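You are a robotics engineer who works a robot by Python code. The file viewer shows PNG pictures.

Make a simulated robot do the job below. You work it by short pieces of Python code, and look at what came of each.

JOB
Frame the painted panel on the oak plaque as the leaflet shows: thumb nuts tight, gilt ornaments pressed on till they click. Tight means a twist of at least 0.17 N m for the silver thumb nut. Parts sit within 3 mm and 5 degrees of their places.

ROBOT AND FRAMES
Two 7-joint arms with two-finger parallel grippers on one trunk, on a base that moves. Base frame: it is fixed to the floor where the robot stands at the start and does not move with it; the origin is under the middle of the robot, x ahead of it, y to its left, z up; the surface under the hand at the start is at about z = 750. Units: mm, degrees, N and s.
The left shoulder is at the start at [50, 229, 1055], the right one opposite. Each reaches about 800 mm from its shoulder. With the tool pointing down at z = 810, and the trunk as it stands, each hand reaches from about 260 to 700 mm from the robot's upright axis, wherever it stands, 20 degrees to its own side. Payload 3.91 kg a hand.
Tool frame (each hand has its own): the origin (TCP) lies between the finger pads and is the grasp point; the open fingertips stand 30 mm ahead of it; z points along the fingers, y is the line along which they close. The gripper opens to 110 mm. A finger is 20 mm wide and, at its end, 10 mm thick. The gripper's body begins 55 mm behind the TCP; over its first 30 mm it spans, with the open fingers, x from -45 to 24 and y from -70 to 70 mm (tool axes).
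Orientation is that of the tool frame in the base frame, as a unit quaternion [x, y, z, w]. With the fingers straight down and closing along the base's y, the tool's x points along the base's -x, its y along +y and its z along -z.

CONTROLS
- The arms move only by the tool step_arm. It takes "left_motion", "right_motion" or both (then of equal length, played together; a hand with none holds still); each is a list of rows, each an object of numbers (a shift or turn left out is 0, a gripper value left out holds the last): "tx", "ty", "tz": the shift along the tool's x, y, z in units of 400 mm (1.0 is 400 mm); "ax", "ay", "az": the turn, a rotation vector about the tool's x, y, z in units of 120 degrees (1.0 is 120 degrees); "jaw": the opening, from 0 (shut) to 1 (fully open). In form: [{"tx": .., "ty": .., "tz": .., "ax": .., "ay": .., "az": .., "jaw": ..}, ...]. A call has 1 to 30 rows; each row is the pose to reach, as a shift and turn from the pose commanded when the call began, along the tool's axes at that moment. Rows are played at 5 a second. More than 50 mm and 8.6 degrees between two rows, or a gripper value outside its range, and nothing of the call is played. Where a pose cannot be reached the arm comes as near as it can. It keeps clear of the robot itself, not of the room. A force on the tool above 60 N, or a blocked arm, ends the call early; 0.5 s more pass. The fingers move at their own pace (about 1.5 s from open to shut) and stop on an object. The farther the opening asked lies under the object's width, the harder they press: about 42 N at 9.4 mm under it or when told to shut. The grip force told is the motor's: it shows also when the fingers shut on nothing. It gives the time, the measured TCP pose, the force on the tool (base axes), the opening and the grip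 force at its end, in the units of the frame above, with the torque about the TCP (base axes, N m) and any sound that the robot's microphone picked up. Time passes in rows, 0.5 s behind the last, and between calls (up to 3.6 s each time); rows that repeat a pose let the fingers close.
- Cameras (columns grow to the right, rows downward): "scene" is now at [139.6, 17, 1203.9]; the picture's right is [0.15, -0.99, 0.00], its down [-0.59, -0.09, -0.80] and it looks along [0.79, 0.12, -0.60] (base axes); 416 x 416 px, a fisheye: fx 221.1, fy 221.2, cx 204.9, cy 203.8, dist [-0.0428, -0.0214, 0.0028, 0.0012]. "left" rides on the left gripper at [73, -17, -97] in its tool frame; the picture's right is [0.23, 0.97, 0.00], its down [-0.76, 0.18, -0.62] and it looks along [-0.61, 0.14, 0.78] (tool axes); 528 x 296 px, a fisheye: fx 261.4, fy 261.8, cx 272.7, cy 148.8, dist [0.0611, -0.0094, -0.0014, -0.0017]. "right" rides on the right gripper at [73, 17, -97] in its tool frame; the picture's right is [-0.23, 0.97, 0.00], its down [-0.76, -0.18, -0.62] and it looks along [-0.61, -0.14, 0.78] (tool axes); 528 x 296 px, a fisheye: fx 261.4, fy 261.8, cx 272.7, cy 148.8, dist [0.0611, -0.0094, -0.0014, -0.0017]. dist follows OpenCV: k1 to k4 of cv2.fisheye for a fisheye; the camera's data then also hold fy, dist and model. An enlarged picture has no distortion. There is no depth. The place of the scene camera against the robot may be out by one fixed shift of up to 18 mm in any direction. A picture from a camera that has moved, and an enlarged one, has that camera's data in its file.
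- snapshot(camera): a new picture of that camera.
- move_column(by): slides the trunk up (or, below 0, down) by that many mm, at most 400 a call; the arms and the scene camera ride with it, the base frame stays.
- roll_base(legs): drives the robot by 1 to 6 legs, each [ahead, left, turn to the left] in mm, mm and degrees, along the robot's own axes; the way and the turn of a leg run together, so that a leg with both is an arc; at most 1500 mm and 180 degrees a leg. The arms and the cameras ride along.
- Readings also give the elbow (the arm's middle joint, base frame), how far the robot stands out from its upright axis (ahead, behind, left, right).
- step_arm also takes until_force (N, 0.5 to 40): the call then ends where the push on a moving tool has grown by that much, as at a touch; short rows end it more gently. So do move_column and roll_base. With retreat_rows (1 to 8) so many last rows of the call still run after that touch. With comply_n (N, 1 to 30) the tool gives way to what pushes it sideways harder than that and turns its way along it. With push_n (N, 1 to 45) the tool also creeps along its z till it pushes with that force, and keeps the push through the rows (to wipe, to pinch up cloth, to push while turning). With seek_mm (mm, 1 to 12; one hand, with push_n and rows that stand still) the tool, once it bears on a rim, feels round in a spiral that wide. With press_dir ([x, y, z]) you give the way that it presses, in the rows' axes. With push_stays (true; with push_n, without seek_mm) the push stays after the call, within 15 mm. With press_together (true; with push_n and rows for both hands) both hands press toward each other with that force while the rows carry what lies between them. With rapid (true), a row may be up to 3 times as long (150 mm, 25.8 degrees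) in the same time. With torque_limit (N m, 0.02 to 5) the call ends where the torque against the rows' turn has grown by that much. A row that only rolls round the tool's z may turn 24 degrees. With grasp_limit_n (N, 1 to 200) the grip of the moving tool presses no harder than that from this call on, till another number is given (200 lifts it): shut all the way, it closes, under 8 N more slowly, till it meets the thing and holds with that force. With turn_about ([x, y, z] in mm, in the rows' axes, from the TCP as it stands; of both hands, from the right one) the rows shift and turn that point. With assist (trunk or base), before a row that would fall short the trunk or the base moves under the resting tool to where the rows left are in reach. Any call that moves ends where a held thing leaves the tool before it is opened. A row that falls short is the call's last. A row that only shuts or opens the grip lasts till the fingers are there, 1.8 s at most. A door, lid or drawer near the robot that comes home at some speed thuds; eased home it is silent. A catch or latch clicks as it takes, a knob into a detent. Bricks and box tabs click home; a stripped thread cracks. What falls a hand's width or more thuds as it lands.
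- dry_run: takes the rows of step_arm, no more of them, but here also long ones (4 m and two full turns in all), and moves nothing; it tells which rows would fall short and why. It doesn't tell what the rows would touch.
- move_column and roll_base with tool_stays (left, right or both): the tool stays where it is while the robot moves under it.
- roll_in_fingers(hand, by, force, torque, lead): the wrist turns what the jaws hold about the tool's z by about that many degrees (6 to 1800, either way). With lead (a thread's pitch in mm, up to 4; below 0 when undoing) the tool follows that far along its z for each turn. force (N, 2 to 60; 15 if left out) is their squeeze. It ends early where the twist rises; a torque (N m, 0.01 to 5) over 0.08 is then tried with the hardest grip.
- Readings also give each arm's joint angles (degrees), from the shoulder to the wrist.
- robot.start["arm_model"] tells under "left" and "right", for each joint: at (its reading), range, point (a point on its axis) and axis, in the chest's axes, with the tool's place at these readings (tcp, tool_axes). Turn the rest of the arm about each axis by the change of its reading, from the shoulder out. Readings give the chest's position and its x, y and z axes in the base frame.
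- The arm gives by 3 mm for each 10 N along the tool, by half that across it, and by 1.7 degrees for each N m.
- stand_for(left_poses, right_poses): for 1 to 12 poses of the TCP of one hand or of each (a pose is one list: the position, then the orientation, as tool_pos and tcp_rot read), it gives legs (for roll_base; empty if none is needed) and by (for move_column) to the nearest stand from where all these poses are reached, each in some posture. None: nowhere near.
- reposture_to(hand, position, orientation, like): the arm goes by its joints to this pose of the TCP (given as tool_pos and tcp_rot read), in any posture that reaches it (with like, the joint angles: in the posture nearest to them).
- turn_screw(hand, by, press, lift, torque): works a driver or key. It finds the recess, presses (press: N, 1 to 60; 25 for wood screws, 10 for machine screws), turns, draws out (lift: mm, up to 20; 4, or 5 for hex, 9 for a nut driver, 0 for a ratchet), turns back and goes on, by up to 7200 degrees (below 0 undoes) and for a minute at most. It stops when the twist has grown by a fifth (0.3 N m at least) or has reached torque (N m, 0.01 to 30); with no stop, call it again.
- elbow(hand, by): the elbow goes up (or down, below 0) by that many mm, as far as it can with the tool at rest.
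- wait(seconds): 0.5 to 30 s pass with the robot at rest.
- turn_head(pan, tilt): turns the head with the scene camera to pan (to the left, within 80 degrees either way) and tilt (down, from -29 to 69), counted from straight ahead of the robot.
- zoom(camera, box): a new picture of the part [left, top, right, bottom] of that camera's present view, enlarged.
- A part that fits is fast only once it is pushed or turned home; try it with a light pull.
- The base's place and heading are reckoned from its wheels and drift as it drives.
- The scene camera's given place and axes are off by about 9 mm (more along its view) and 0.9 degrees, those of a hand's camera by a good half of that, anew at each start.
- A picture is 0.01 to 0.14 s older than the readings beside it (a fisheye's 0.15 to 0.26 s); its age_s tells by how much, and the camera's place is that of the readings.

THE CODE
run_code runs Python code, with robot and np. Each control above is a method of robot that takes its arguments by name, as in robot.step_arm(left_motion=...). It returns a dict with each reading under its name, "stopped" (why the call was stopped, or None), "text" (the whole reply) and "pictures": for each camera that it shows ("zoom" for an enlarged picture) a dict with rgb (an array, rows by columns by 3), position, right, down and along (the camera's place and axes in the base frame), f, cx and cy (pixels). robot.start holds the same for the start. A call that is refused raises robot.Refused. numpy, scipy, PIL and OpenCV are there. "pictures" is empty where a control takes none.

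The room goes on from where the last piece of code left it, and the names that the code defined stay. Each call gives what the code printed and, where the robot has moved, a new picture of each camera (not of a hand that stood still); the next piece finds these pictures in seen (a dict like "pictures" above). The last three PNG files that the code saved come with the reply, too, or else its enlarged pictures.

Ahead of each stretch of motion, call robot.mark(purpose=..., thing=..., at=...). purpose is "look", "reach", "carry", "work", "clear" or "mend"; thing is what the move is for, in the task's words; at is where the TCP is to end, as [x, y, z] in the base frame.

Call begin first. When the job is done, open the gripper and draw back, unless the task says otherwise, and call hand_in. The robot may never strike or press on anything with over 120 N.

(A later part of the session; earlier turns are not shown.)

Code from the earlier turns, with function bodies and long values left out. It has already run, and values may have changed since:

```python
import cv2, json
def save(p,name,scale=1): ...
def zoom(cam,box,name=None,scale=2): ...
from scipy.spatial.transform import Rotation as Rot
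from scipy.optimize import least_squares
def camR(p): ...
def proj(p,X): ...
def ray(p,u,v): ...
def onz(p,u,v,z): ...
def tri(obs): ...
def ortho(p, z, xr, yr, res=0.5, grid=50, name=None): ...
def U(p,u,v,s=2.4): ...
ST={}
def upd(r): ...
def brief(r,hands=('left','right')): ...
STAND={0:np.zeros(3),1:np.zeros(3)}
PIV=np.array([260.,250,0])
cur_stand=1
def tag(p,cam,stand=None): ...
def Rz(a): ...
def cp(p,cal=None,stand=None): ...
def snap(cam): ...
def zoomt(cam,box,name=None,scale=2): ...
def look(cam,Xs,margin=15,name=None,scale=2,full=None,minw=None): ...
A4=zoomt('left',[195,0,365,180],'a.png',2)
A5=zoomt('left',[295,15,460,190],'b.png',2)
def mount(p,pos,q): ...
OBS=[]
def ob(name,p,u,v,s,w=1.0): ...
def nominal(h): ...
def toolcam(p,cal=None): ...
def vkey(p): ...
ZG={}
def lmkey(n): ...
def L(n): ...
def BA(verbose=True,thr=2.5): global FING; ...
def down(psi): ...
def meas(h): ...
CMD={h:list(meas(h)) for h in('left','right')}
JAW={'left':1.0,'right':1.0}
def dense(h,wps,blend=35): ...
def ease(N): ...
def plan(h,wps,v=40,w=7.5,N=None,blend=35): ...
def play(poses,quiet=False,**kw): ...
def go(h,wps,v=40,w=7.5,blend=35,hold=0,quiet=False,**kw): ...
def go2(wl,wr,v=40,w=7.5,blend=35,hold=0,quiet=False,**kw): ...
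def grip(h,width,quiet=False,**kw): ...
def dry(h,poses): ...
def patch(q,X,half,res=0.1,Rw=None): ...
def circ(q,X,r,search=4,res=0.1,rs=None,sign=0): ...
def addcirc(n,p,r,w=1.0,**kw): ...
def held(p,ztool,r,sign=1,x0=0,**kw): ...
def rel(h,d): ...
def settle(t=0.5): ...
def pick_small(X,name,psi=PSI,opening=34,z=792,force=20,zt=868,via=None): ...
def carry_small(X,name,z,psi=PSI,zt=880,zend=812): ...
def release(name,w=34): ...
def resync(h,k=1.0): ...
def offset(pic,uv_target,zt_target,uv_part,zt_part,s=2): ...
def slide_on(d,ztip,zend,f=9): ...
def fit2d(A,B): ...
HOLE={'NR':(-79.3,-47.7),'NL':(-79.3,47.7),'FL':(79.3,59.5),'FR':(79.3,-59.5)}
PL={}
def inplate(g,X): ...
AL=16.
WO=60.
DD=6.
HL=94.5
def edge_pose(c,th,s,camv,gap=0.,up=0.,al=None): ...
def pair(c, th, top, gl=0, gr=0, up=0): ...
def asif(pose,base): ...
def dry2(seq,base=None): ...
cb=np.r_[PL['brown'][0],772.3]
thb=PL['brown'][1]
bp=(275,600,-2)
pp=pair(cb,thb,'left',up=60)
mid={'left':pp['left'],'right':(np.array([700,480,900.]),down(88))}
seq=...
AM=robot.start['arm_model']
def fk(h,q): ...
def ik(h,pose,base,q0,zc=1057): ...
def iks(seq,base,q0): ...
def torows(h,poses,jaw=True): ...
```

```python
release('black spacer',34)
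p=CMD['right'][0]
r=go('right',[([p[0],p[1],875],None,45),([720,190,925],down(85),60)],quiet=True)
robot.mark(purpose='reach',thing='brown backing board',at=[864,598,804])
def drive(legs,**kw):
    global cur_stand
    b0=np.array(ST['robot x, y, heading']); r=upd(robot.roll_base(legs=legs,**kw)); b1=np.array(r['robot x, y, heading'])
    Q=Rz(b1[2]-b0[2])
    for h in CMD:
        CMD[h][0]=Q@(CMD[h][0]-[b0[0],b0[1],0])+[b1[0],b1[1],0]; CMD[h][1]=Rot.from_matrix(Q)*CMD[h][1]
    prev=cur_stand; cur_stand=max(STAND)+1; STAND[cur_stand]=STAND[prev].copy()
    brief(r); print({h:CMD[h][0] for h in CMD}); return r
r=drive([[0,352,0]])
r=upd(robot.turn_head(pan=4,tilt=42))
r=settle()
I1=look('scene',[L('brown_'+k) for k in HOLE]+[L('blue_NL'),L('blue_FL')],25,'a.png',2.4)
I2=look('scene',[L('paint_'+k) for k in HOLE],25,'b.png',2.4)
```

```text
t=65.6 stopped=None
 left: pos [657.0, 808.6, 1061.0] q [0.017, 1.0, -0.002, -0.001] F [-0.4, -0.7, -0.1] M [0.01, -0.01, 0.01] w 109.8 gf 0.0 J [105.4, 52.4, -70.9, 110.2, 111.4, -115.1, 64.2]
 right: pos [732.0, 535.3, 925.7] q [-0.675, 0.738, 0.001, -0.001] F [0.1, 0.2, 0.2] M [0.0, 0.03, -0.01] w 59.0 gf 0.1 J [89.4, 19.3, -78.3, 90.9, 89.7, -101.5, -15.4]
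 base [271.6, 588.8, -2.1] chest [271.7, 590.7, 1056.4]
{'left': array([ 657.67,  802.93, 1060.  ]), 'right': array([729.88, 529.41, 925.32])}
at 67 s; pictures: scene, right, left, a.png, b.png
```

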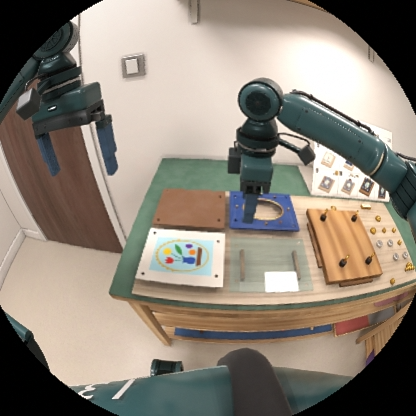

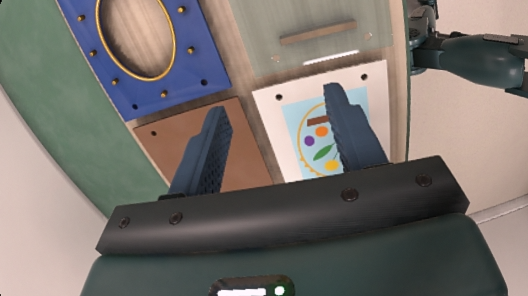

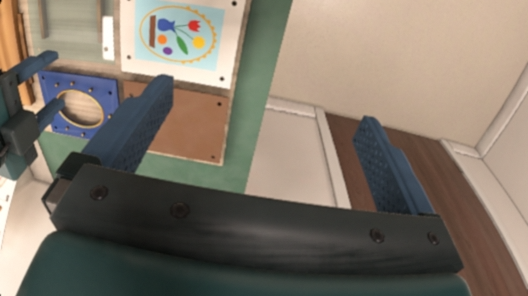

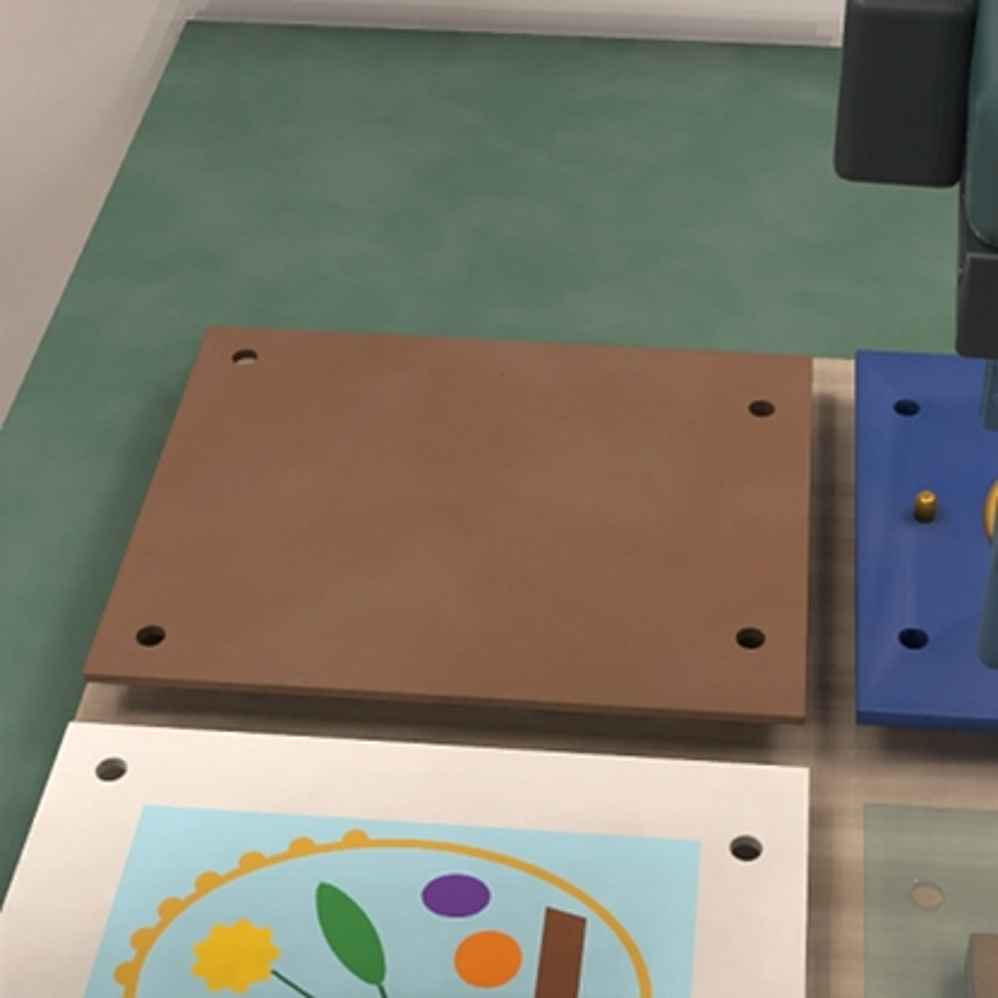

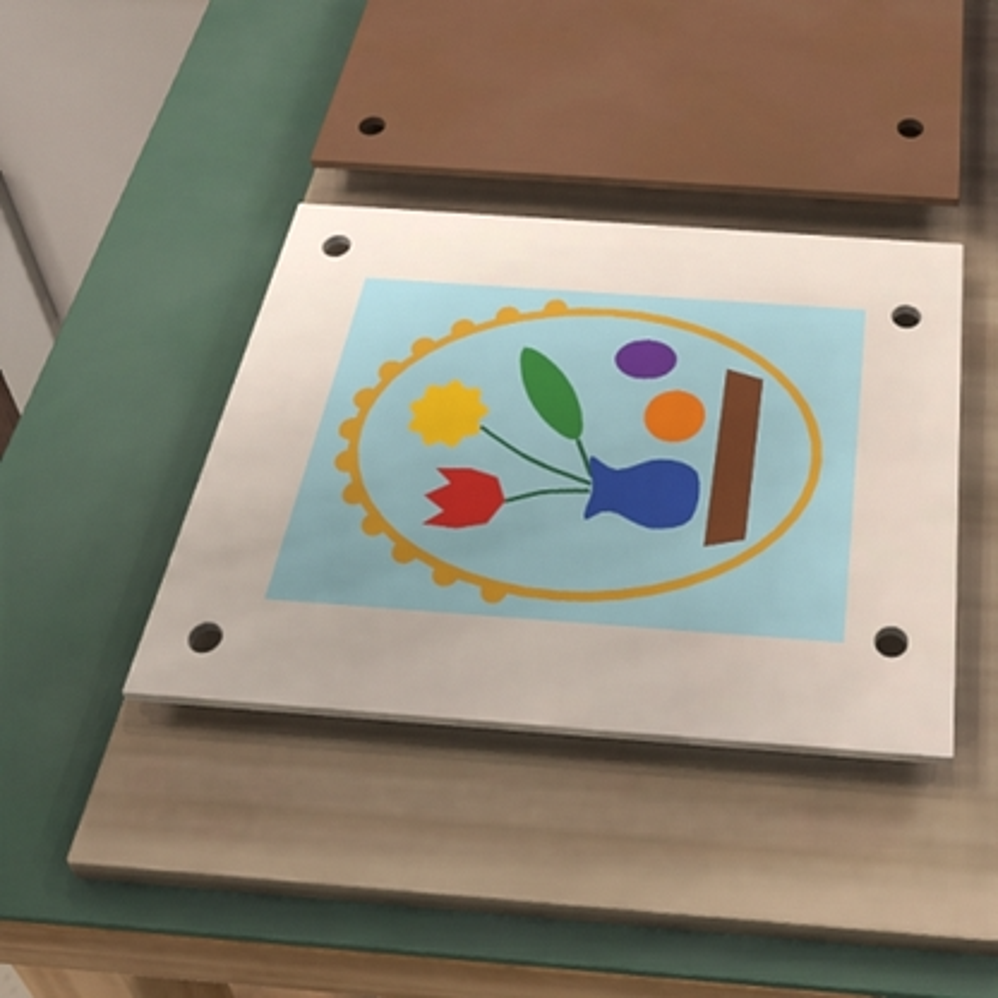

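```python
for h in CMD: resync(h)
for n,p,u,v in (('brown_FL',I1,245,356),('brown_FR',I1,762,408),('brown_NL',I1,150,636),('brown_NR',I1,750,637),('blue_FL',I1,907,407),('blue_NL',I1,913,638),('paint_FL',I1,111,769),('paint_FR',I1,746,848),('glass_FL',I1,927,895),('paint_NL',I2,205,637),('paint_NR',I2,891,641),('board_NL',I2,67,860)): ob(n,p,u,v,2.4)
I3=look('right',[L('blue_NL'),L('blue_FL'),L('brown_FR')],12,'a.png',2); I4=look('right',[L('paint_NR'),L('paint_FR'),L('glass_FL')],12,'b.png',2)
I5=look('left',[L('paint_FL'),L('brown_FL'),L('paint_FR')],12,'c.png',2)
for n,p in (('blue_NL',I3),('blue_FL',I3),('brown_FR',I3),('paint_NR',I4),('paint_FR',I4),('paint_FL',I5),('brown_FL',I5),('brown_NL',I5),('paint_FR',I5)): addcirc(n,p,4.2,w=0.7,search=7,sign=1,rs=[4.0,4.2,4.4])
BA()
```

```text
blue_NL off [-0.35 -4.85] r 4.4 s 1.9
blue_FL off [-0.25 -4.85] r 4.4 s 1.82
brown_FR off [ 0.15 -5.25] r 4.4 s 1.99
paint_NR off [-1.15 -5.15] r 4.4 s 2.28
paint_FR off [-0.05 -4.95] r 4.4 s 2.26
paint_FL off [ 0.95 -6.15] r 4.4 s 1.89
brown_FL off [ 0.45 -6.75] r 4.4 s 1.63
brown_NL off [ 1.05 -6.75] r 4.4 s 1.65
paint_FR off [ 0.15 -7.05] r 4.4 s 1.83
rms px 0.3541053674404585 finger 1.0329026744089798 [ 9.69 30.23  0.69]
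scene [-3.02  4.07  1.63  0.37 -0.62 -0.31] +- [2.77 2.78 3.04 0.08 0.09 0.08]
left [ 2.16  1.7  -1.55 -0.11 -0.08 -0.  ] +- [0.3  0.44 0.56 0.11 0.1  0.07]
right [ -0.58   3.82 -10.85   0.07  -0.44  -0.18] +- [0.23 0.43 0.6  0.1  0.08 0.07]
shift [ 7.76  5.53 -0.44] +- [2.38 2.81 3.57]
stands {1: array([0., 0., 0.]), 0: array([-4.08, -2.8 ,  0.11]), 2: array([0.79, 5.67, 0.01])}
{'stT': (np.float64(818.5), np.float64(0.9)), 'stB': (np.float64(779.2), np.float64(1.0)), 'ring': (np.float64(779.4), np.float64(1.1)), 'sp': (np.float64(773.0), np.float64(1.0)), 'nut': (np.float64(769.7), np.float64(1.0)), 'blue': (np.float64(778.4), np.float64(1.0)), 'paint': (np.float64(777.0), np.float64(1.0)), 'brown': (np.float64(776.8), np.float64(1.1)), 'glass': (np.float64(774.3), np.float64(1.1)), 'board': (np.float64(758.3), np.float64(1.1))}
bad []
view noise [('right', [-0.0, 0.0, 0.0, 0.0, -0.0, 0.0]), ('right', [0.5, 0.0, -0.3, 0.0, -0.0, 0.0]), ('right', [-0.1, -0.2, -0.0, -0.0, 0.0, -0.0]), ('right', [0.1, -0.3, 1.6, 0.0, -0.0, -0.0]), ('right', [0.8, -0.1, 0.8, -0.0, 0.0, -0.0]), ('scene', [0.5, 0.2, 0.0, 0.1, -0.0, -0.0]), ('right', [-0.0, -0.3, -0.4, -0.0, -0.0, -0.0]), ('left', [-0.5, 0.3, -0.5, 0.0, 0.0, 0.1])]
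at 67 s; pictures: a.png, b.png, c.png
```

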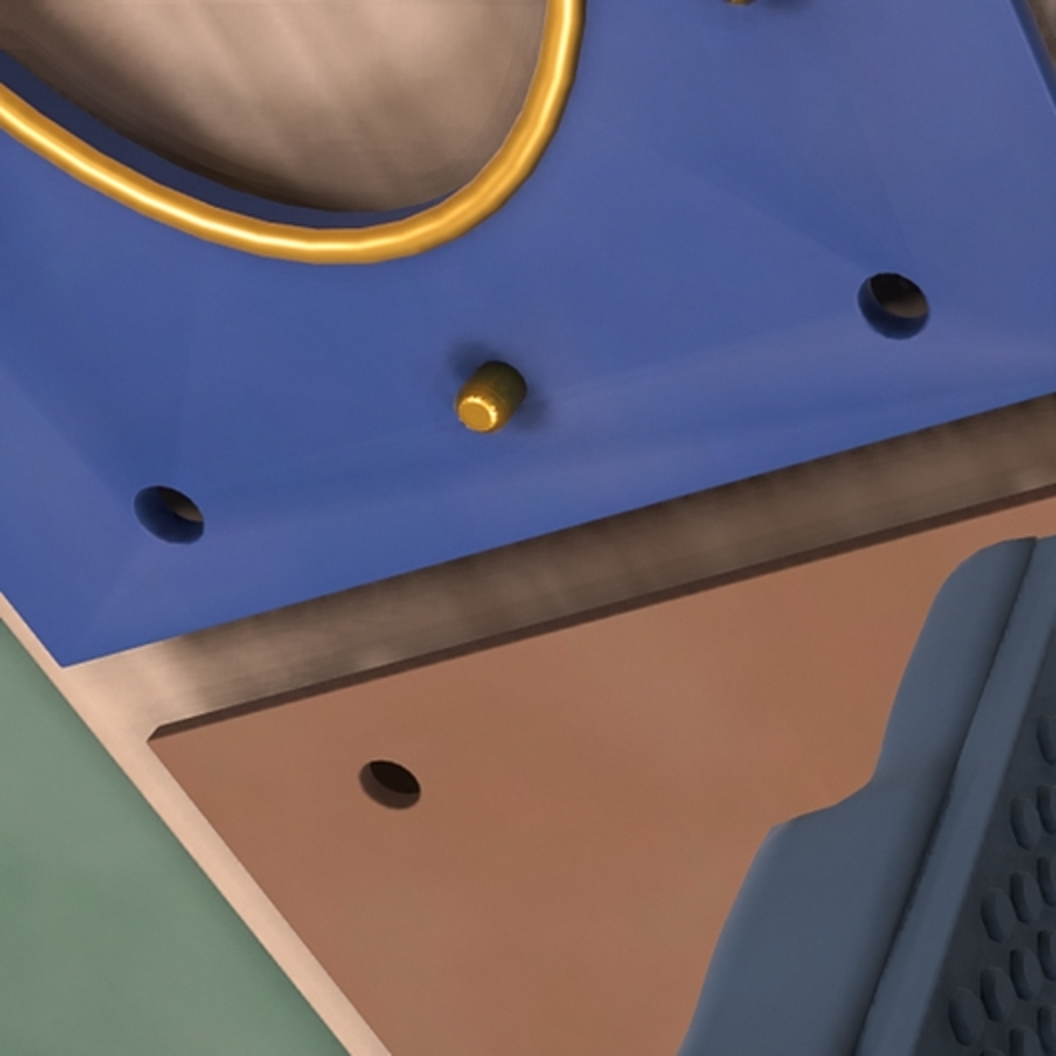

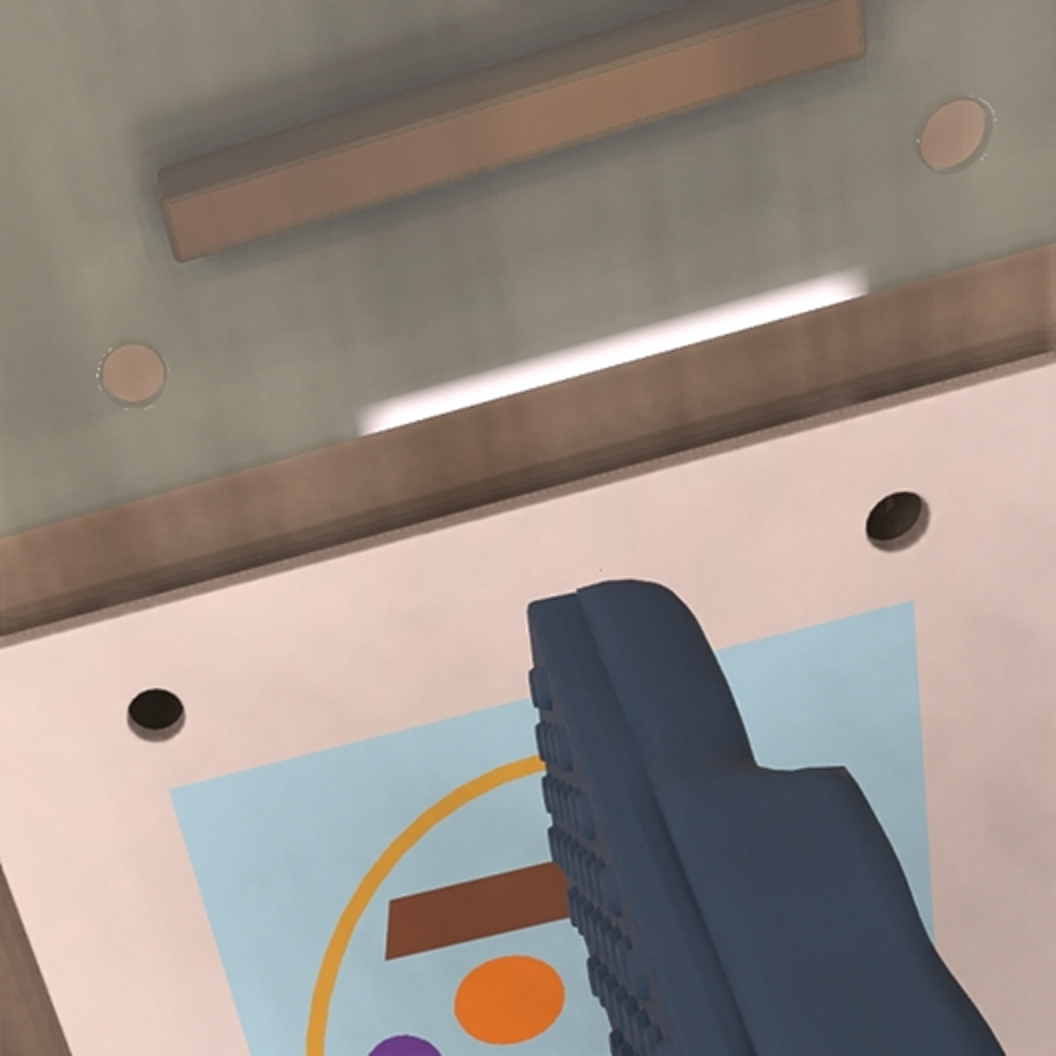

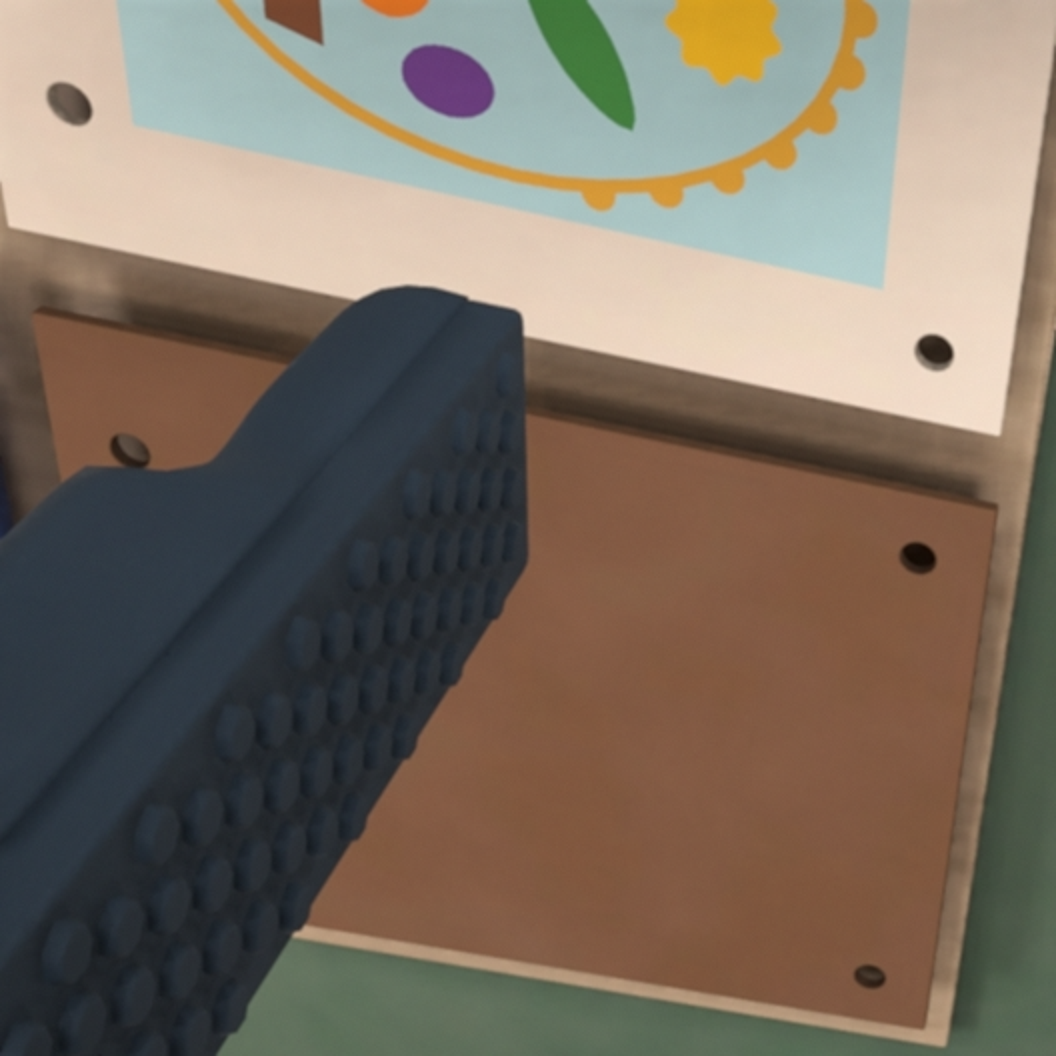

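```python
def w2r(X):
    s=STAND[cur_stand]; return Rz(-s[2])@(np.array(X,float)-PIV-[s[0],s[1],0])+PIV
def r2w(X):
    s=STAND[cur_stand]; return Rz(s[2])@(np.array(X,float)-PIV)+PIV+[s[0],s[1],0]
MAPS={'brown':dict(NR='FR',NL='NR',FL='NL',FR='FL'),'paint':dict(NR='FR',NL='NR',FL='NL',FR='FL'),'glass':dict(NR='NL',NL='FL',FL='FR',FR='NR'),'blue':dict(NR='NL',NL='FL',FL='FR',FR='NR')}
def plate_pose(g):
    m=MAPS[g]; t,th,e=fit2d([HOLE[k] for k in m],[L(g+'_'+v) for v in m.values()]); PL[g]=(t,th,e)
    return w2r([*t,ZG['board']+14.3]),th-STAND[cur_stand][2]
cb,thb=plate_pose('brown'); print(cb,thb)
a=pair(cb,thb,'left',gl=25,gr=10,up=75); b=pair(cb,thb,'left',gl=12,gr=3.2,up=18)
r=go2([(*a['left'],WO),(*b['left'],WO)],[(*a['right'],WO),(*b['right'],WO)],blend=25,quiet=True)
r=settle(); brief(r); print(b['left'][0],b['right'][0])
J1=look('right',[r2w(cb)+[0,-100,5]],22,'a.png',2); J2=look('scene',[r2w(cb)+[0,-100,10]],22,'b.png',2); J3=look('left',[r2w(cb)+[0,100,5]],22,'c.png',2)
```

```text
[865.9  664.19 772.57] 87.99114811080139
t=71.5 stopped=None
 left: pos [867.9, 747.1, 822.5] q [0.017, 0.99, -0.14, -0.003] F [0.5, -0.2, 0.2] M [0.01, -0.02, -0.01] w 59.7 gf 0.1 J [82.3, 30.4, -86.0, 61.8, 98.1, -78.9, 29.6]
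 right: pos [863.4, 588.6, 824.7] q [0.99, -0.018, 0.003, -0.14] F [0.1, -0.3, -0.6] M [0.01, 0.01, 0.05] w 59.0 gf 0.0 J [78.7, 2.4, -76.2, 46.5, 84.7, -80.7, -138.1]
 base [271.6, 588.5, -2.1] chest [273.5, 589.8, 1059.1]
[868.85 748.41 821.91] [863.25 588.76 821.91]
at 71 s; pictures: scene, right, left, a.png, b.png, c.png
```

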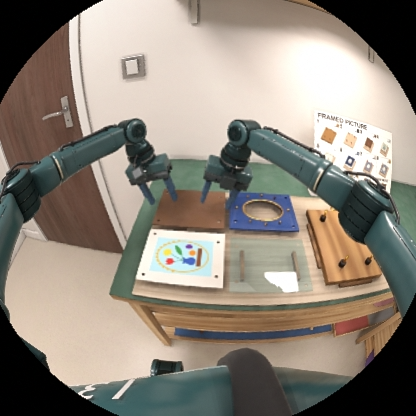

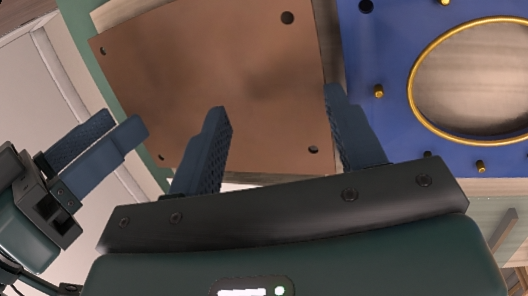

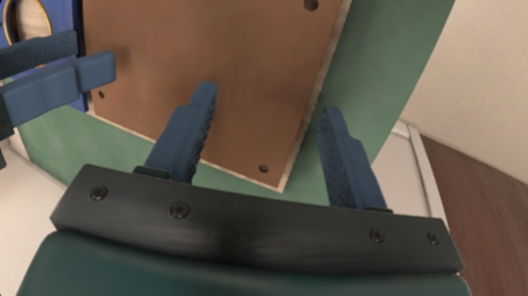

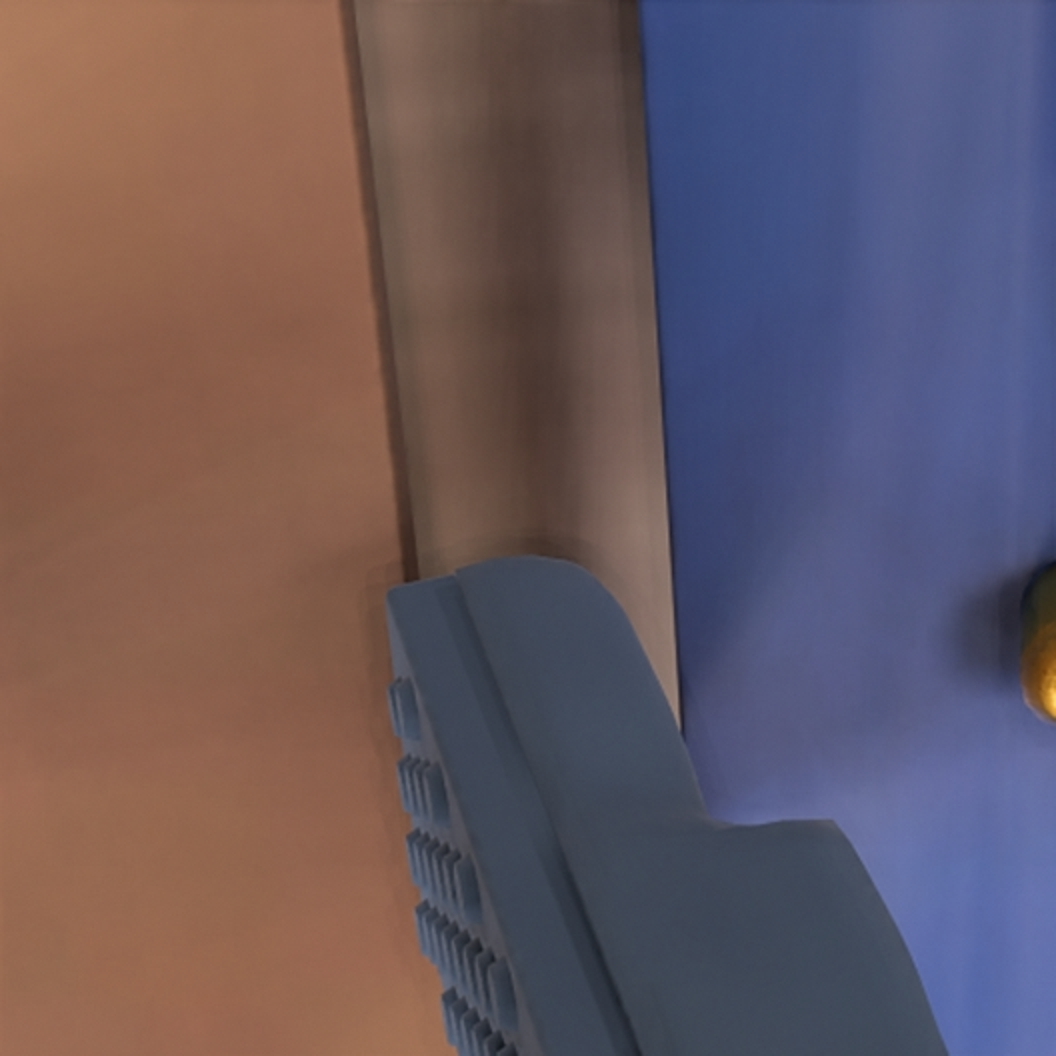

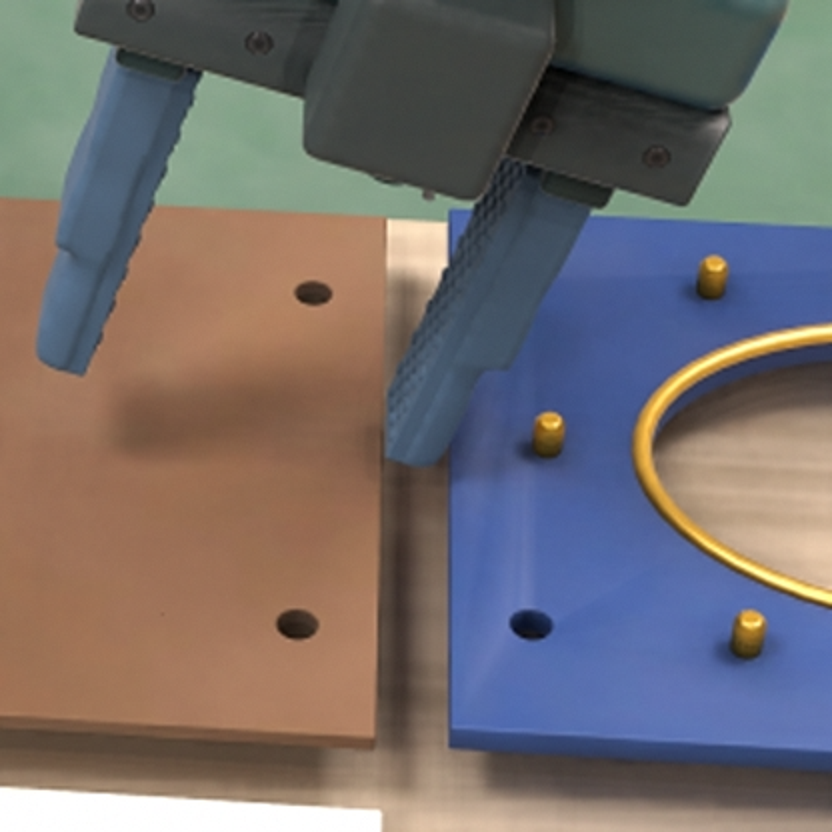

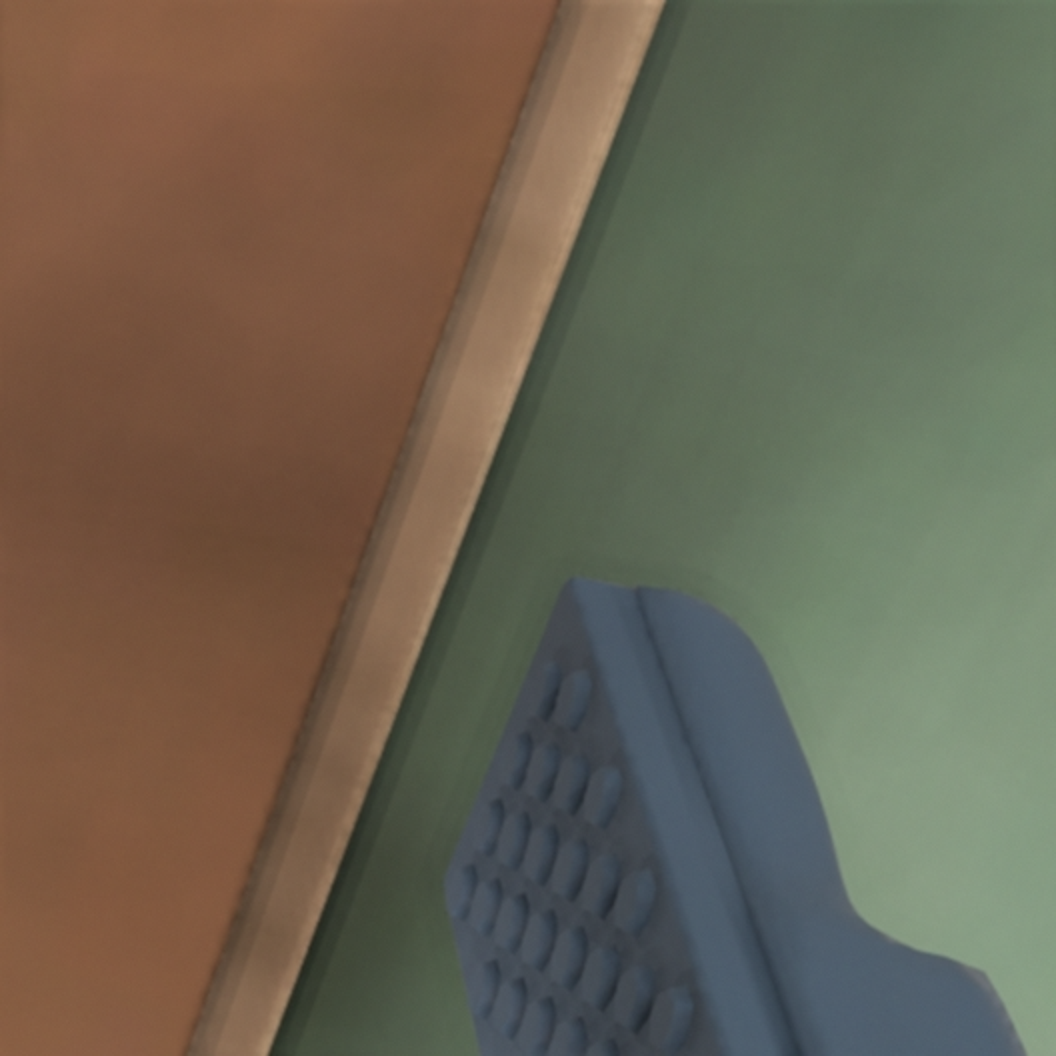

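```python
def toolworld(p,h):
    """camera posed by the measured tool pose (reported frame)"""
    tc=toolcam(p); P,R=meas(h); M=R.as_matrix(); q=dict(tc)
    q.update(position=P+M@tc['position'],right=M@tc['right'],down=M@tc['down'],along=M@tc['along']); return q
def zoom_at(cam,uv,w=22):
    H,W=(416,416) if cam=='scene' else (296,528)
    u=np.clip(uv[0],0,W);v=np.clip(uv[1],0,H)
    return zoomt(cam,[max(0,u-w),max(0,v-w),min(W,u+w),min(H,v+w)])
def holes3(c,th,dz): return {k:np.array(c,float)+Rz(th)@[*v,dz] for k,v in HOLE.items()}
def see_holes(h,c,th,dz,keys,search=4,sign=1,r=4.35,tiles=None):
    full=snap(h); out=[]
    for k in keys:
        X=holes3(c,th,dz)[k]; uv=proj(toolworld(full,h),X)[0]; p=zoom_at(h,uv); q=toolworld(p,h)
        Y,rr,s=circ(q,X,r,search=search,sign=sign,rs=np.arange(r-.3,r+.31,.15)); uvp=proj(q,Y)[0]
        out.append((k,q,uvp)); print(h,k,'off',(Y-X)[:2],'r',round(rr,2),'s',round(float(s),2))
        if tiles is not None:
            im,d=patch(q,Y,10,0.08); im=im.copy(); cv2.circle(im,(125,125),int(rr/0.08),(0,255,0),1); tiles.append(im)
    return out
def solve_plate(obs,c,th,dz,zsig=3,thsig=1.0):
    def f(x):
        H=holes3(x[:3],x[3],dz); e=[]
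        for k,q,uv in obs: e+=list((proj(q,H[k])[0]-uv)*np.linalg.norm(H[k]-q['position'])/q['f']/0.2)
        return np.r_[e,(x[2]-c[2])/zsig,(x[3]-th)/thsig]
    s=least_squares(f,np.r_[c,th]); print('plate',s.x,'d',s.x-np.r_[c,th],'res',np.abs(s.fun[:-2]).max()*0.2); return s.x[:3],s.x[3]
def sheet(tiles,name,n=4,scale=1):
    while len(tiles)%n: tiles.append(np.zeros_like(tiles[0]))
    save(np.concatenate([np.concatenate(tiles[i:i+n],1) for i in range(0,len(tiles),n)],0),name,scale)
T=[]; TH_B=ZG['brown']-cb[2]; print(TH_B)
oR=see_holes('right',cb,thb,TH_B,['NR','NL','FR','FL'],tiles=T); cR,tR=solve_plate(oR,cb,thb,TH_B)
oL=see_holes('left',cb,thb,TH_B,['FL','FR','NR'],tiles=T); cL,tL=solve_plate(oL,cb,thb,TH_B)
sheet(T,'a.png')
for h,c_,t_,s in(('right',cR,tR,-1),('left',cL,tL,1)):
    P,R=meas(h); yin=R.apply([0,1,0]); yin*=np.sign(yin[2]); tip=P+R.apply([0,0,30])-yin*ST[h+'_gripper_width']/2
    print(h,'pad tip in plate frame',Rz(-t_)@(tip-c_))
```

```text
4.194099809600402
right NR off [ 1.75 -0.75] r 4.65 s 1.51
right NL off [-1.15 -1.65] r 4.65 s 1.6
right FR off [0.55 0.75] r 4.65 s 1.16
right FL off [0.15 1.75] r 4.65 s 1.44
plate [867.18 662.56 774.46  88.12] d [ 1.28 -1.62  1.89  0.13] res 1.1003095190659864
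left FL off [-1.45 -1.25] r 4.65 s 1.41
left FR off [-1.45 -1.15] r 4.65 s 1.19
left NR off [ 0.25 -0.85] r 4.65 s 1.38
plate [865.2  663.09 772.61  88.45] d [-0.7  -1.1   0.04  0.46] res 0.4824361944879855
right pad tip in plate frame [-94.07   1.4   13.24]
left pad tip in plate frame [104.41  -0.53  12.79]
at 71 s; pictures: a.png
```

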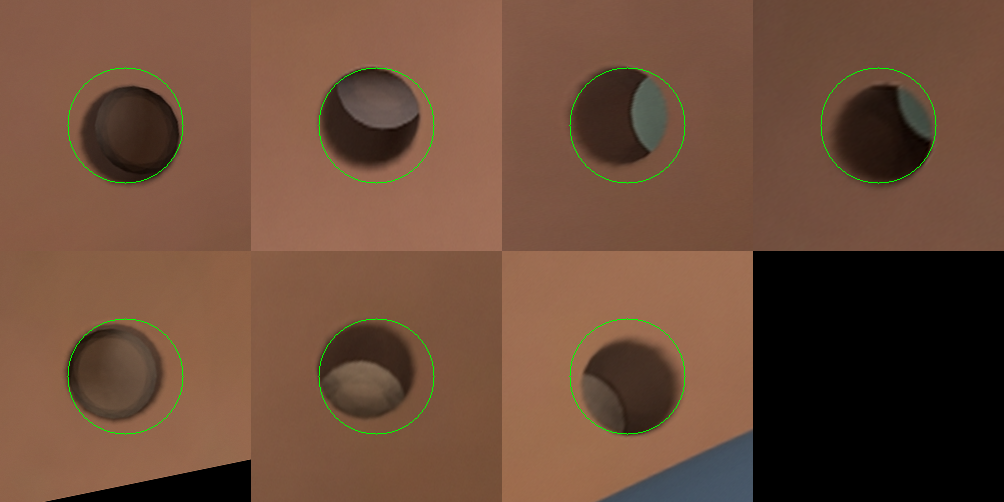

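```python
def circ(q,X,r,search=4,res=0.1,rs=None,sign=0):
    rs=np.arange(r*0.85,r*1.15,0.1) if rs is None else rs
    half=max(rs)+search+1; im,d=patch(q,X,half,res); g=cv2.GaussianBlur(np.sqrt(im.astype(np.float32)+4),(0,0),0.15/res)
    gx=cv2.Sobel(g,cv2.CV_32F,1,0);gy=cv2.Sobel(g,cv2.CV_32F,0,1); best=None
    ang=np.linspace(0,2*np.pi,48,endpoint=False); m=int(search/res); c=len(d)//2
    for rr in rs:
        acc=np.zeros((2*m+1,2*m+1),np.float32)
        for a in ang:
            ox=int(round(rr/res*np.cos(a)));oy=int(round(rr/res*np.sin(a)))
            sl=(slice(c+oy-m,c+oy+m+1),slice(c+ox-m,c+ox+m+1))
            v=gx[sl]*np.cos(a)+gy[sl]*np.sin(a)
            v=np.linalg.norm(v,axis=2) if sign==0 else np.maximum(0,sign*v.sum(2))
            acc+=np.sqrt(v)
        acc=cv2.GaussianBlur(acc,(0,0),1)/48; i,j=np.unravel_index(acc.argmax(),acc.shape)
        if best is None or acc[i,j]>best[2]: best=(np.array([X[0]+d[c+i-m],X[1]+d[c+j-m],X[2]]),rr,acc[i,j])
    return best
OBS[:]=[o for o in OBS if id(o[1]) not in (id(I3),id(I4),id(I5))]
for n,p in (('blue_NL',I3),('blue_FL',I3),('brown_FR',I3),('paint_NR',I4),('paint_FR',I4),('paint_FL',I5),('brown_FL',I5),('brown_NL',I5),('paint_FR',I5)): addcirc(n,p,3.9,w=0.7,search=3,sign=1)
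def see_holes(h,c,th,dz,keys,search=4,sign=1,r=3.9,tiles=None,lm=None):
    full=snap(h); out=[]
    for k in keys:
        X=holes3(c,th,dz)[k]; uv=proj(toolworld(full,h),X)[0]; p=zoom_at(h,uv); q=toolworld(p,h)
        Y,rr,s=circ(q,X,r,search=search,sign=sign,rs=np.arange(r-.3,r+.31,.1)); uvp=proj(q,Y)[0]
        out.append((k,q,uvp)); print(h,k,'off',(Y-X)[:2],'r',round(rr,2),'s',round(float(s),2))
        if lm: OBS.append((lm+'_'+MAPS[lm][k],p,uvp[0],uvp[1],min(0.7,np.linalg.norm(X-q['position'])/q['f']/0.25)))
        if tiles is not None:
            im,d=patch(q,Y,10,0.08); im=im.copy(); cv2.circle(im,(125,125),int(rr/0.08),(0,255,0),1); tiles.append(im)
    return out
T=[]
oR=see_holes('right',cb,thb,TH_B,['NR','NL','FR','FL'],tiles=T,lm='brown')
oL=see_holes('left',cb,thb,TH_B,['FL','FR','NR'],tiles=T,lm='brown'); sheet(T,'a.png')
BA()
for g in MAPS: print(g,plate_pose(g),PL[g][2])
for g in MAPS:
    m=MAPS[g]; print(g,[(k,inplate(g,L(g+'_'+m[k])).round(2).tolist()) for k in m])
t,th,e=fit2d(list(HOLE.values()),[L('stT_'+k) for k in HOLE]); print(t,th,[(k,(Rz(-th)[:2,:2]@(L('stT_'+k)[:2]-t)).round(2).tolist()) for k in HOLE])
```

```text
blue_NL off [-0.3  0.2] r 3.92 s 3.86
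blue_FL off [-0.5  0.6] r 3.92 s 3.65
brown_FR off [-0.6  0.6] r 3.82 s 4.16
paint_NR off [0. 0.] r 3.82 s 4.86
paint_FR off [-0.3  0.2] r 3.82 s 5.05
paint_FL off [ 0.2 -0.7] r 3.62 s 3.9
brown_FL off [ 0.5 -0.5] r 3.72 s 2.61
brown_NL off [ 0.5 -0.4] r 3.62 s 3.25
paint_FR off [ 0.7 -0.2] r 3.72 s 3.63
right NR off [ 1.  -1.1] r 3.9 s 4.08
right NL off [-0.5 -1.2] r 3.9 s 3.62
right FR off [1.3 1.3] r 3.9 s 2.39
right FL off [-0.6  1.3] r 3.9 s 3.06
left FL off [-1.2 -0.4] r 3.8 s 3.37
left FR off [-1.  -0.3] r 3.8 s 3.03
left NR off [-0.6 -1. ] r 3.8 s 3.25
rms px 0.33172059217036187 finger 1.0241410568151708 [ 9.69 30.19  0.69]
scene [-2.87  4.22  1.51  0.37 -0.62 -0.34] +- [2.77 2.78 3.02 0.08 0.08 0.08]
left [ 2.16  1.73 -1.58 -0.11 -0.08  0.  ] +- [0.27 0.42 0.54 0.1  0.09 0.07]
right [ -0.48   3.86 -10.92   0.07  -0.47  -0.19] +- [0.22 0.4  0.57 0.08 0.07 0.06]
shift [ 8.16  5.74 -0.7 ] +- [2.36 2.81 3.55]
stands {1: array([0., 0., 0.]), 0: array([-3.96, -2.6 ,  0.1 ]), 2: array([ 0.13,  6.03, -0.07])}
{'stT': (np.float64(818.5), np.float64(0.8)), 'stB': (np.float64(779.3), np.float64(0.9)), 'ring': (np.float64(779.5), np.float64(0.9)), 'sp': (np.float64(773.1), np.float64(0.9)), 'nut': (np.float64(769.8), np.float64(0.9)), 'blue': (np.float64(778.4), np.float64(0.9)), 'paint': (np.float64(777.0), np.float64(0.9)), 'brown': (np.float64(776.9), np.float64(0.8)), 'glass': (np.float64(774.3), np.float64(0.9)), 'board': (np.float64(758.4), np.float64(0.9))}
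bad []
view noise [('right', [-0.2, -0.2, -0.1, -0.0, 0.0, -0.0]), ('right', [0.1, -0.3, 1.5, 0.0, -0.0, -0.0]), ('right', [0.8, -0.1, 0.7, 0.0, 0.0, 0.0]), ('scene', [0.6, 0.2, -0.2, 0.0, -0.0, -0.0]), ('right', [0.1, -0.2, 0.2, -0.0, -0.0, -0.0]), ('left', [-0.5, 0.2, 0.1, 0.0, 0.0, 0.0]), ('right', [-0.0, -0.3, 0.3, 0.1, -0.0, -0.0]), ('left', [-0.2, 0.2, -0.7, 0.1, 0.0, 0.0])]
brown (array([865.66, 664.22, 772.72]), np.float64(88.03262853736972)) 0.36852591699118875
paint (array([699.75, 668.54, 772.72]), np.float64(87.99897713952627)) 0.3377051716228152
glass (array([684.15, 466.45, 772.72]), np.float64(-92.02798042091445)) 0.6778703203707437
blue (array([860.47, 462.04, 772.72]), np.float64(-91.99534432782984)) 0.4339988881311001
brown [('NR', [-79.64, -47.83]), ('NL', [-79.63, 47.81]), ('FL', [79.66, 59.75]), ('FR', [79.61, -59.73])]
paint [('NR', [-79.64, -47.69]), ('NL', [-79.58, 47.66]), ('FL', [79.63, 59.62]), ('FR', [79.59, -59.58])]
glass [('NR', [-79.69, -48.07]), ('NL', [-79.53, 47.75]), ('FL', [79.97, 59.77]), ('FR', [79.25, -59.45])]
blue [('NR', [-79.73, -47.84]), ('NL', [-79.65, 47.82]), ('FL', [79.69, 59.77]), ('FR', [79.7, -59.75])]
[742.88 230.45] -2.074888748414901 [('NR', [-79.42, -47.8]), ('NL', [-79.5, 47.79]), ('FL', [79.51, 59.72]), ('FR', [79.42, -59.71])]
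at 71 s; pictures: a.png
```

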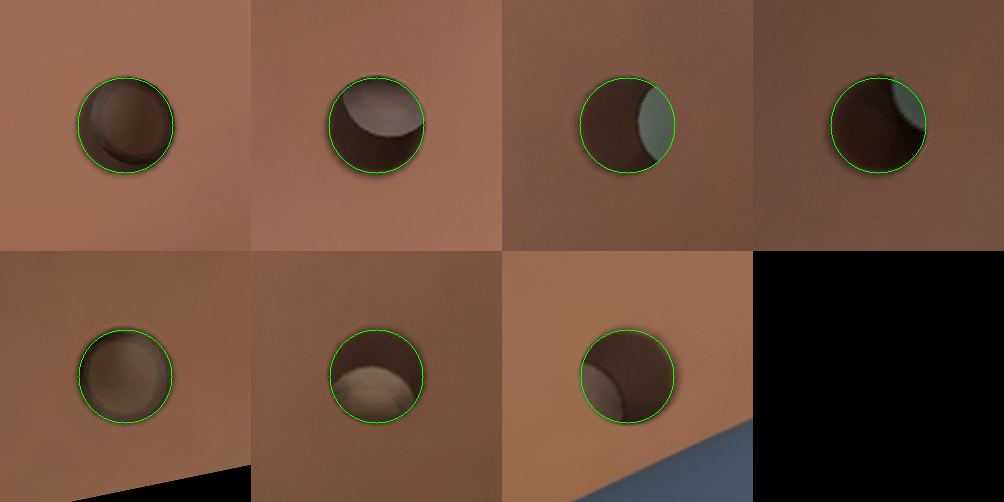

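```python
HOLE.update({'NR':(-79.6,-47.8),'NL':(-79.6,47.8),'FL':(79.6,59.7),'FR':(79.6,-59.7)})
cb,thb=plate_pose('brown')
def tips(h,c_,t_):
    P,R=meas(h); yin=R.apply([0,1,0]); yin*=np.sign(yin[2]); tip=P+R.apply([0,0,30])-yin*ST[h+'_gripper_width']/2
    t=Rz(-t_)@(tip-c_); print(h,'pad tip in plate frame',t); return t
oR=see_holes('right',cb,thb,TH_B,['NR','NL','FR','FL']); cR,tR=solve_plate(oR,cb,thb,TH_B); tipR=tips('right',cR,tR)
oL=see_holes('left',cb,thb,TH_B,['FL','FR','NR']); cL,tL=solve_plate(oL,cb,thb,TH_B); tipL=tips('left',cL,tL)
q=toolworld(J1,'right')
for nm,uv,z in (('brown top edge',(403,570),TH_B),('brown top edge',(342,5),TH_B),('brown bottom edge',(417,570),0),('blue top edge',(679,700),5.7),('blue',(640,5),5.7)):
    print(nm,Rz(-tR)@(onz(*U(q,*uv,2),cR[2]+z)-cR))
q=toolworld(J3,'left')
for uv in ((553,5),(185,1050)): print('left edge',Rz(-tL)@(onz(*U(q,*uv,2),cL[2]+TH_B)-cL))
print(CMD['left'][0],CMD['right'][0])
```

```text
right NR off [ 1.1 -1. ] r 3.9 s 4.07
right NL off [-0.1 -0.9] r 3.9 s 3.68
right FR off [1.5 1. ] r 3.9 s 2.33
right FL off [0. 1.] r 3.9 s 3.05
plate [867.19 662.71 774.55  87.98] d [ 1.52 -1.52  1.83 -0.05] res 0.08046718923932746
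right pad tip in plate frame [-94.22   1.17  13.15]
left FL off [-0.7 -0.7] r 3.8 s 3.35
left FR off [-1.1 -0.6] r 3.8 s 3.05
left NR off [-0.6 -0.6] r 3.8 s 3.28
plate [865.01 663.52 772.59  88.09] d [-0.66 -0.71 -0.14  0.06] res 0.17038461997978605
left pad tip in plate frame [103.99  -0.08  12.81]
brown top edge [-94.29  -5.38   4.19]
brown top edge [-94.51 -33.4    4.19]
brown bottom edge [-94.25  -3.28   0.  ]
blue top edge [-107.62    2.35    5.7 ]
blue [-107.69  -31.88    5.7 ]
left edge [94.33 33.07  4.19]
left edge [ 94.38 -32.05   4.19]
[868.42 747.82 821.99] [863.27 588.78 823.03]
at 71 s; pictures: 203_zoom.png, 204_zoom.png, 205_zoom.png
```

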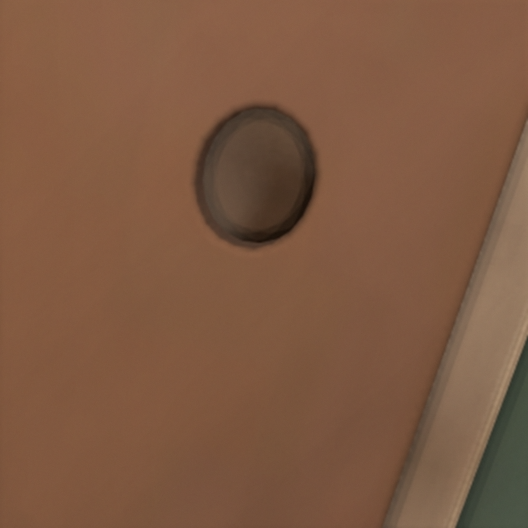

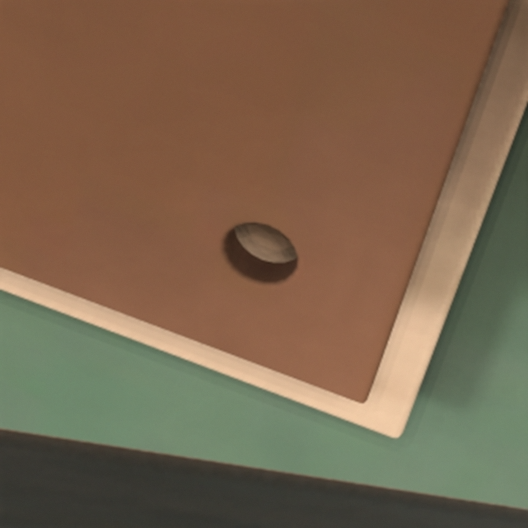

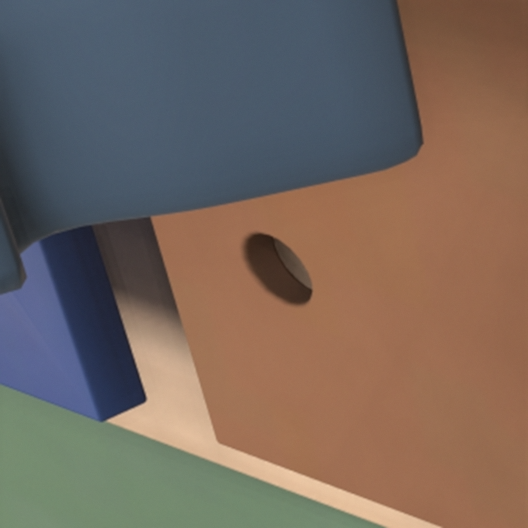

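```python
def shift(h,th,d): return CMD[h][0]+Rz(th)@np.array(d,float)
wr=[(shift('right',tR,np.array([-96.0,0,9])-tipR),),(shift('right',tR,np.array([-96.0,0,3])-tipR),),(shift('right',tR,np.array([-90.5,0,-5.8])-tipR),)]
wl=[(shift('left',tL,np.array([102,0,5])-tipL),),(shift('left',tL,np.array([100,0,-2])-tipL),),(shift('left',tL,np.array([97,0,-5.8])-tipL),)]
r=go2(wl,wr,v=3.5,blend=2,until_force=4)
r=settle()
T=[]
oR=see_holes('right',cR+Rz(tR)@[2,0,0],tR,TH_B,['NR','NL','FR','FL'],tiles=T); cR,tR=solve_plate(oR,cR,tR,TH_B); tipR=tips('right',cR,tR)
oL=see_holes('left',cL+Rz(tR)@[2,0,0],tL,TH_B,['FL','FR','NR'],tiles=T); cL,tL=solve_plate(oL,cL,tL,TH_B); tipL=tips('left',cL,tL)
sheet(T,'a.png'); J2=look('scene',[r2w(cb)+[0,-100,10],r2w(cb)+[0,100,10]],22,'b.png',2.4)
```

```text
t=73.6 stopped=None
 left: pos [869.6, 741.9, 804.1] q [0.017, 0.99, -0.14, -0.003] F [-0.6, 0.8, 0.0] M [0.0, -0.04, 0.01] w 59.7 gf 0.0 J [82.0, 29.4, -88.8, 61.0, 99.3, -76.2, 29.4]
 right: pos [864.5, 594.0, 802.6] q [0.99, -0.018, 0.003, -0.14] F [-0.5, -0.1, -0.5] M [-0.03, 0.0, 0.01] w 59.0 gf 0.0 J [78.1, 1.3, -78.9, 44.1, 86.2, -78.2, -139.4]
 base [271.6, 588.5, -2.1] chest [273.1, 590.3, 1056.3]
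 left joints allow a turn about the tool's z of: [200.0, -140.0]
 right joints allow a turn about the tool's z of: [310.0, -30.0]
right NR off [0.3 1.2] r 3.8 s 3.98
right NL off [2.3 1.1] r 3.8 s 3.19
right FR off [ 0. -2.] r 3.7 s 2.28
right FL off [ 2.4 -2.2] r 3.7 s 3.22
plate [867.04 666.71 772.02  87.99] d [-0.15  4.   -2.52  0.  ] res 0.06609969961887666
right pad tip in plate frame [-92.77  -0.23  -6.63]
left FL off [1.9 0.7] r 3.8 s 3.33
left FR off [1.7 0.5] r 3.9 s 2.5
left NR off [1.9 0.6] r 3.7 s 2.46
plate [866.96 666.12 772.53  88.07] d [ 1.95  2.6  -0.05 -0.02] res 0.1322978927712822
left pad tip in plate frame [96.08  0.03 -5.43]
at 74 s; pictures: scene, right, left, a.png, b.png
```

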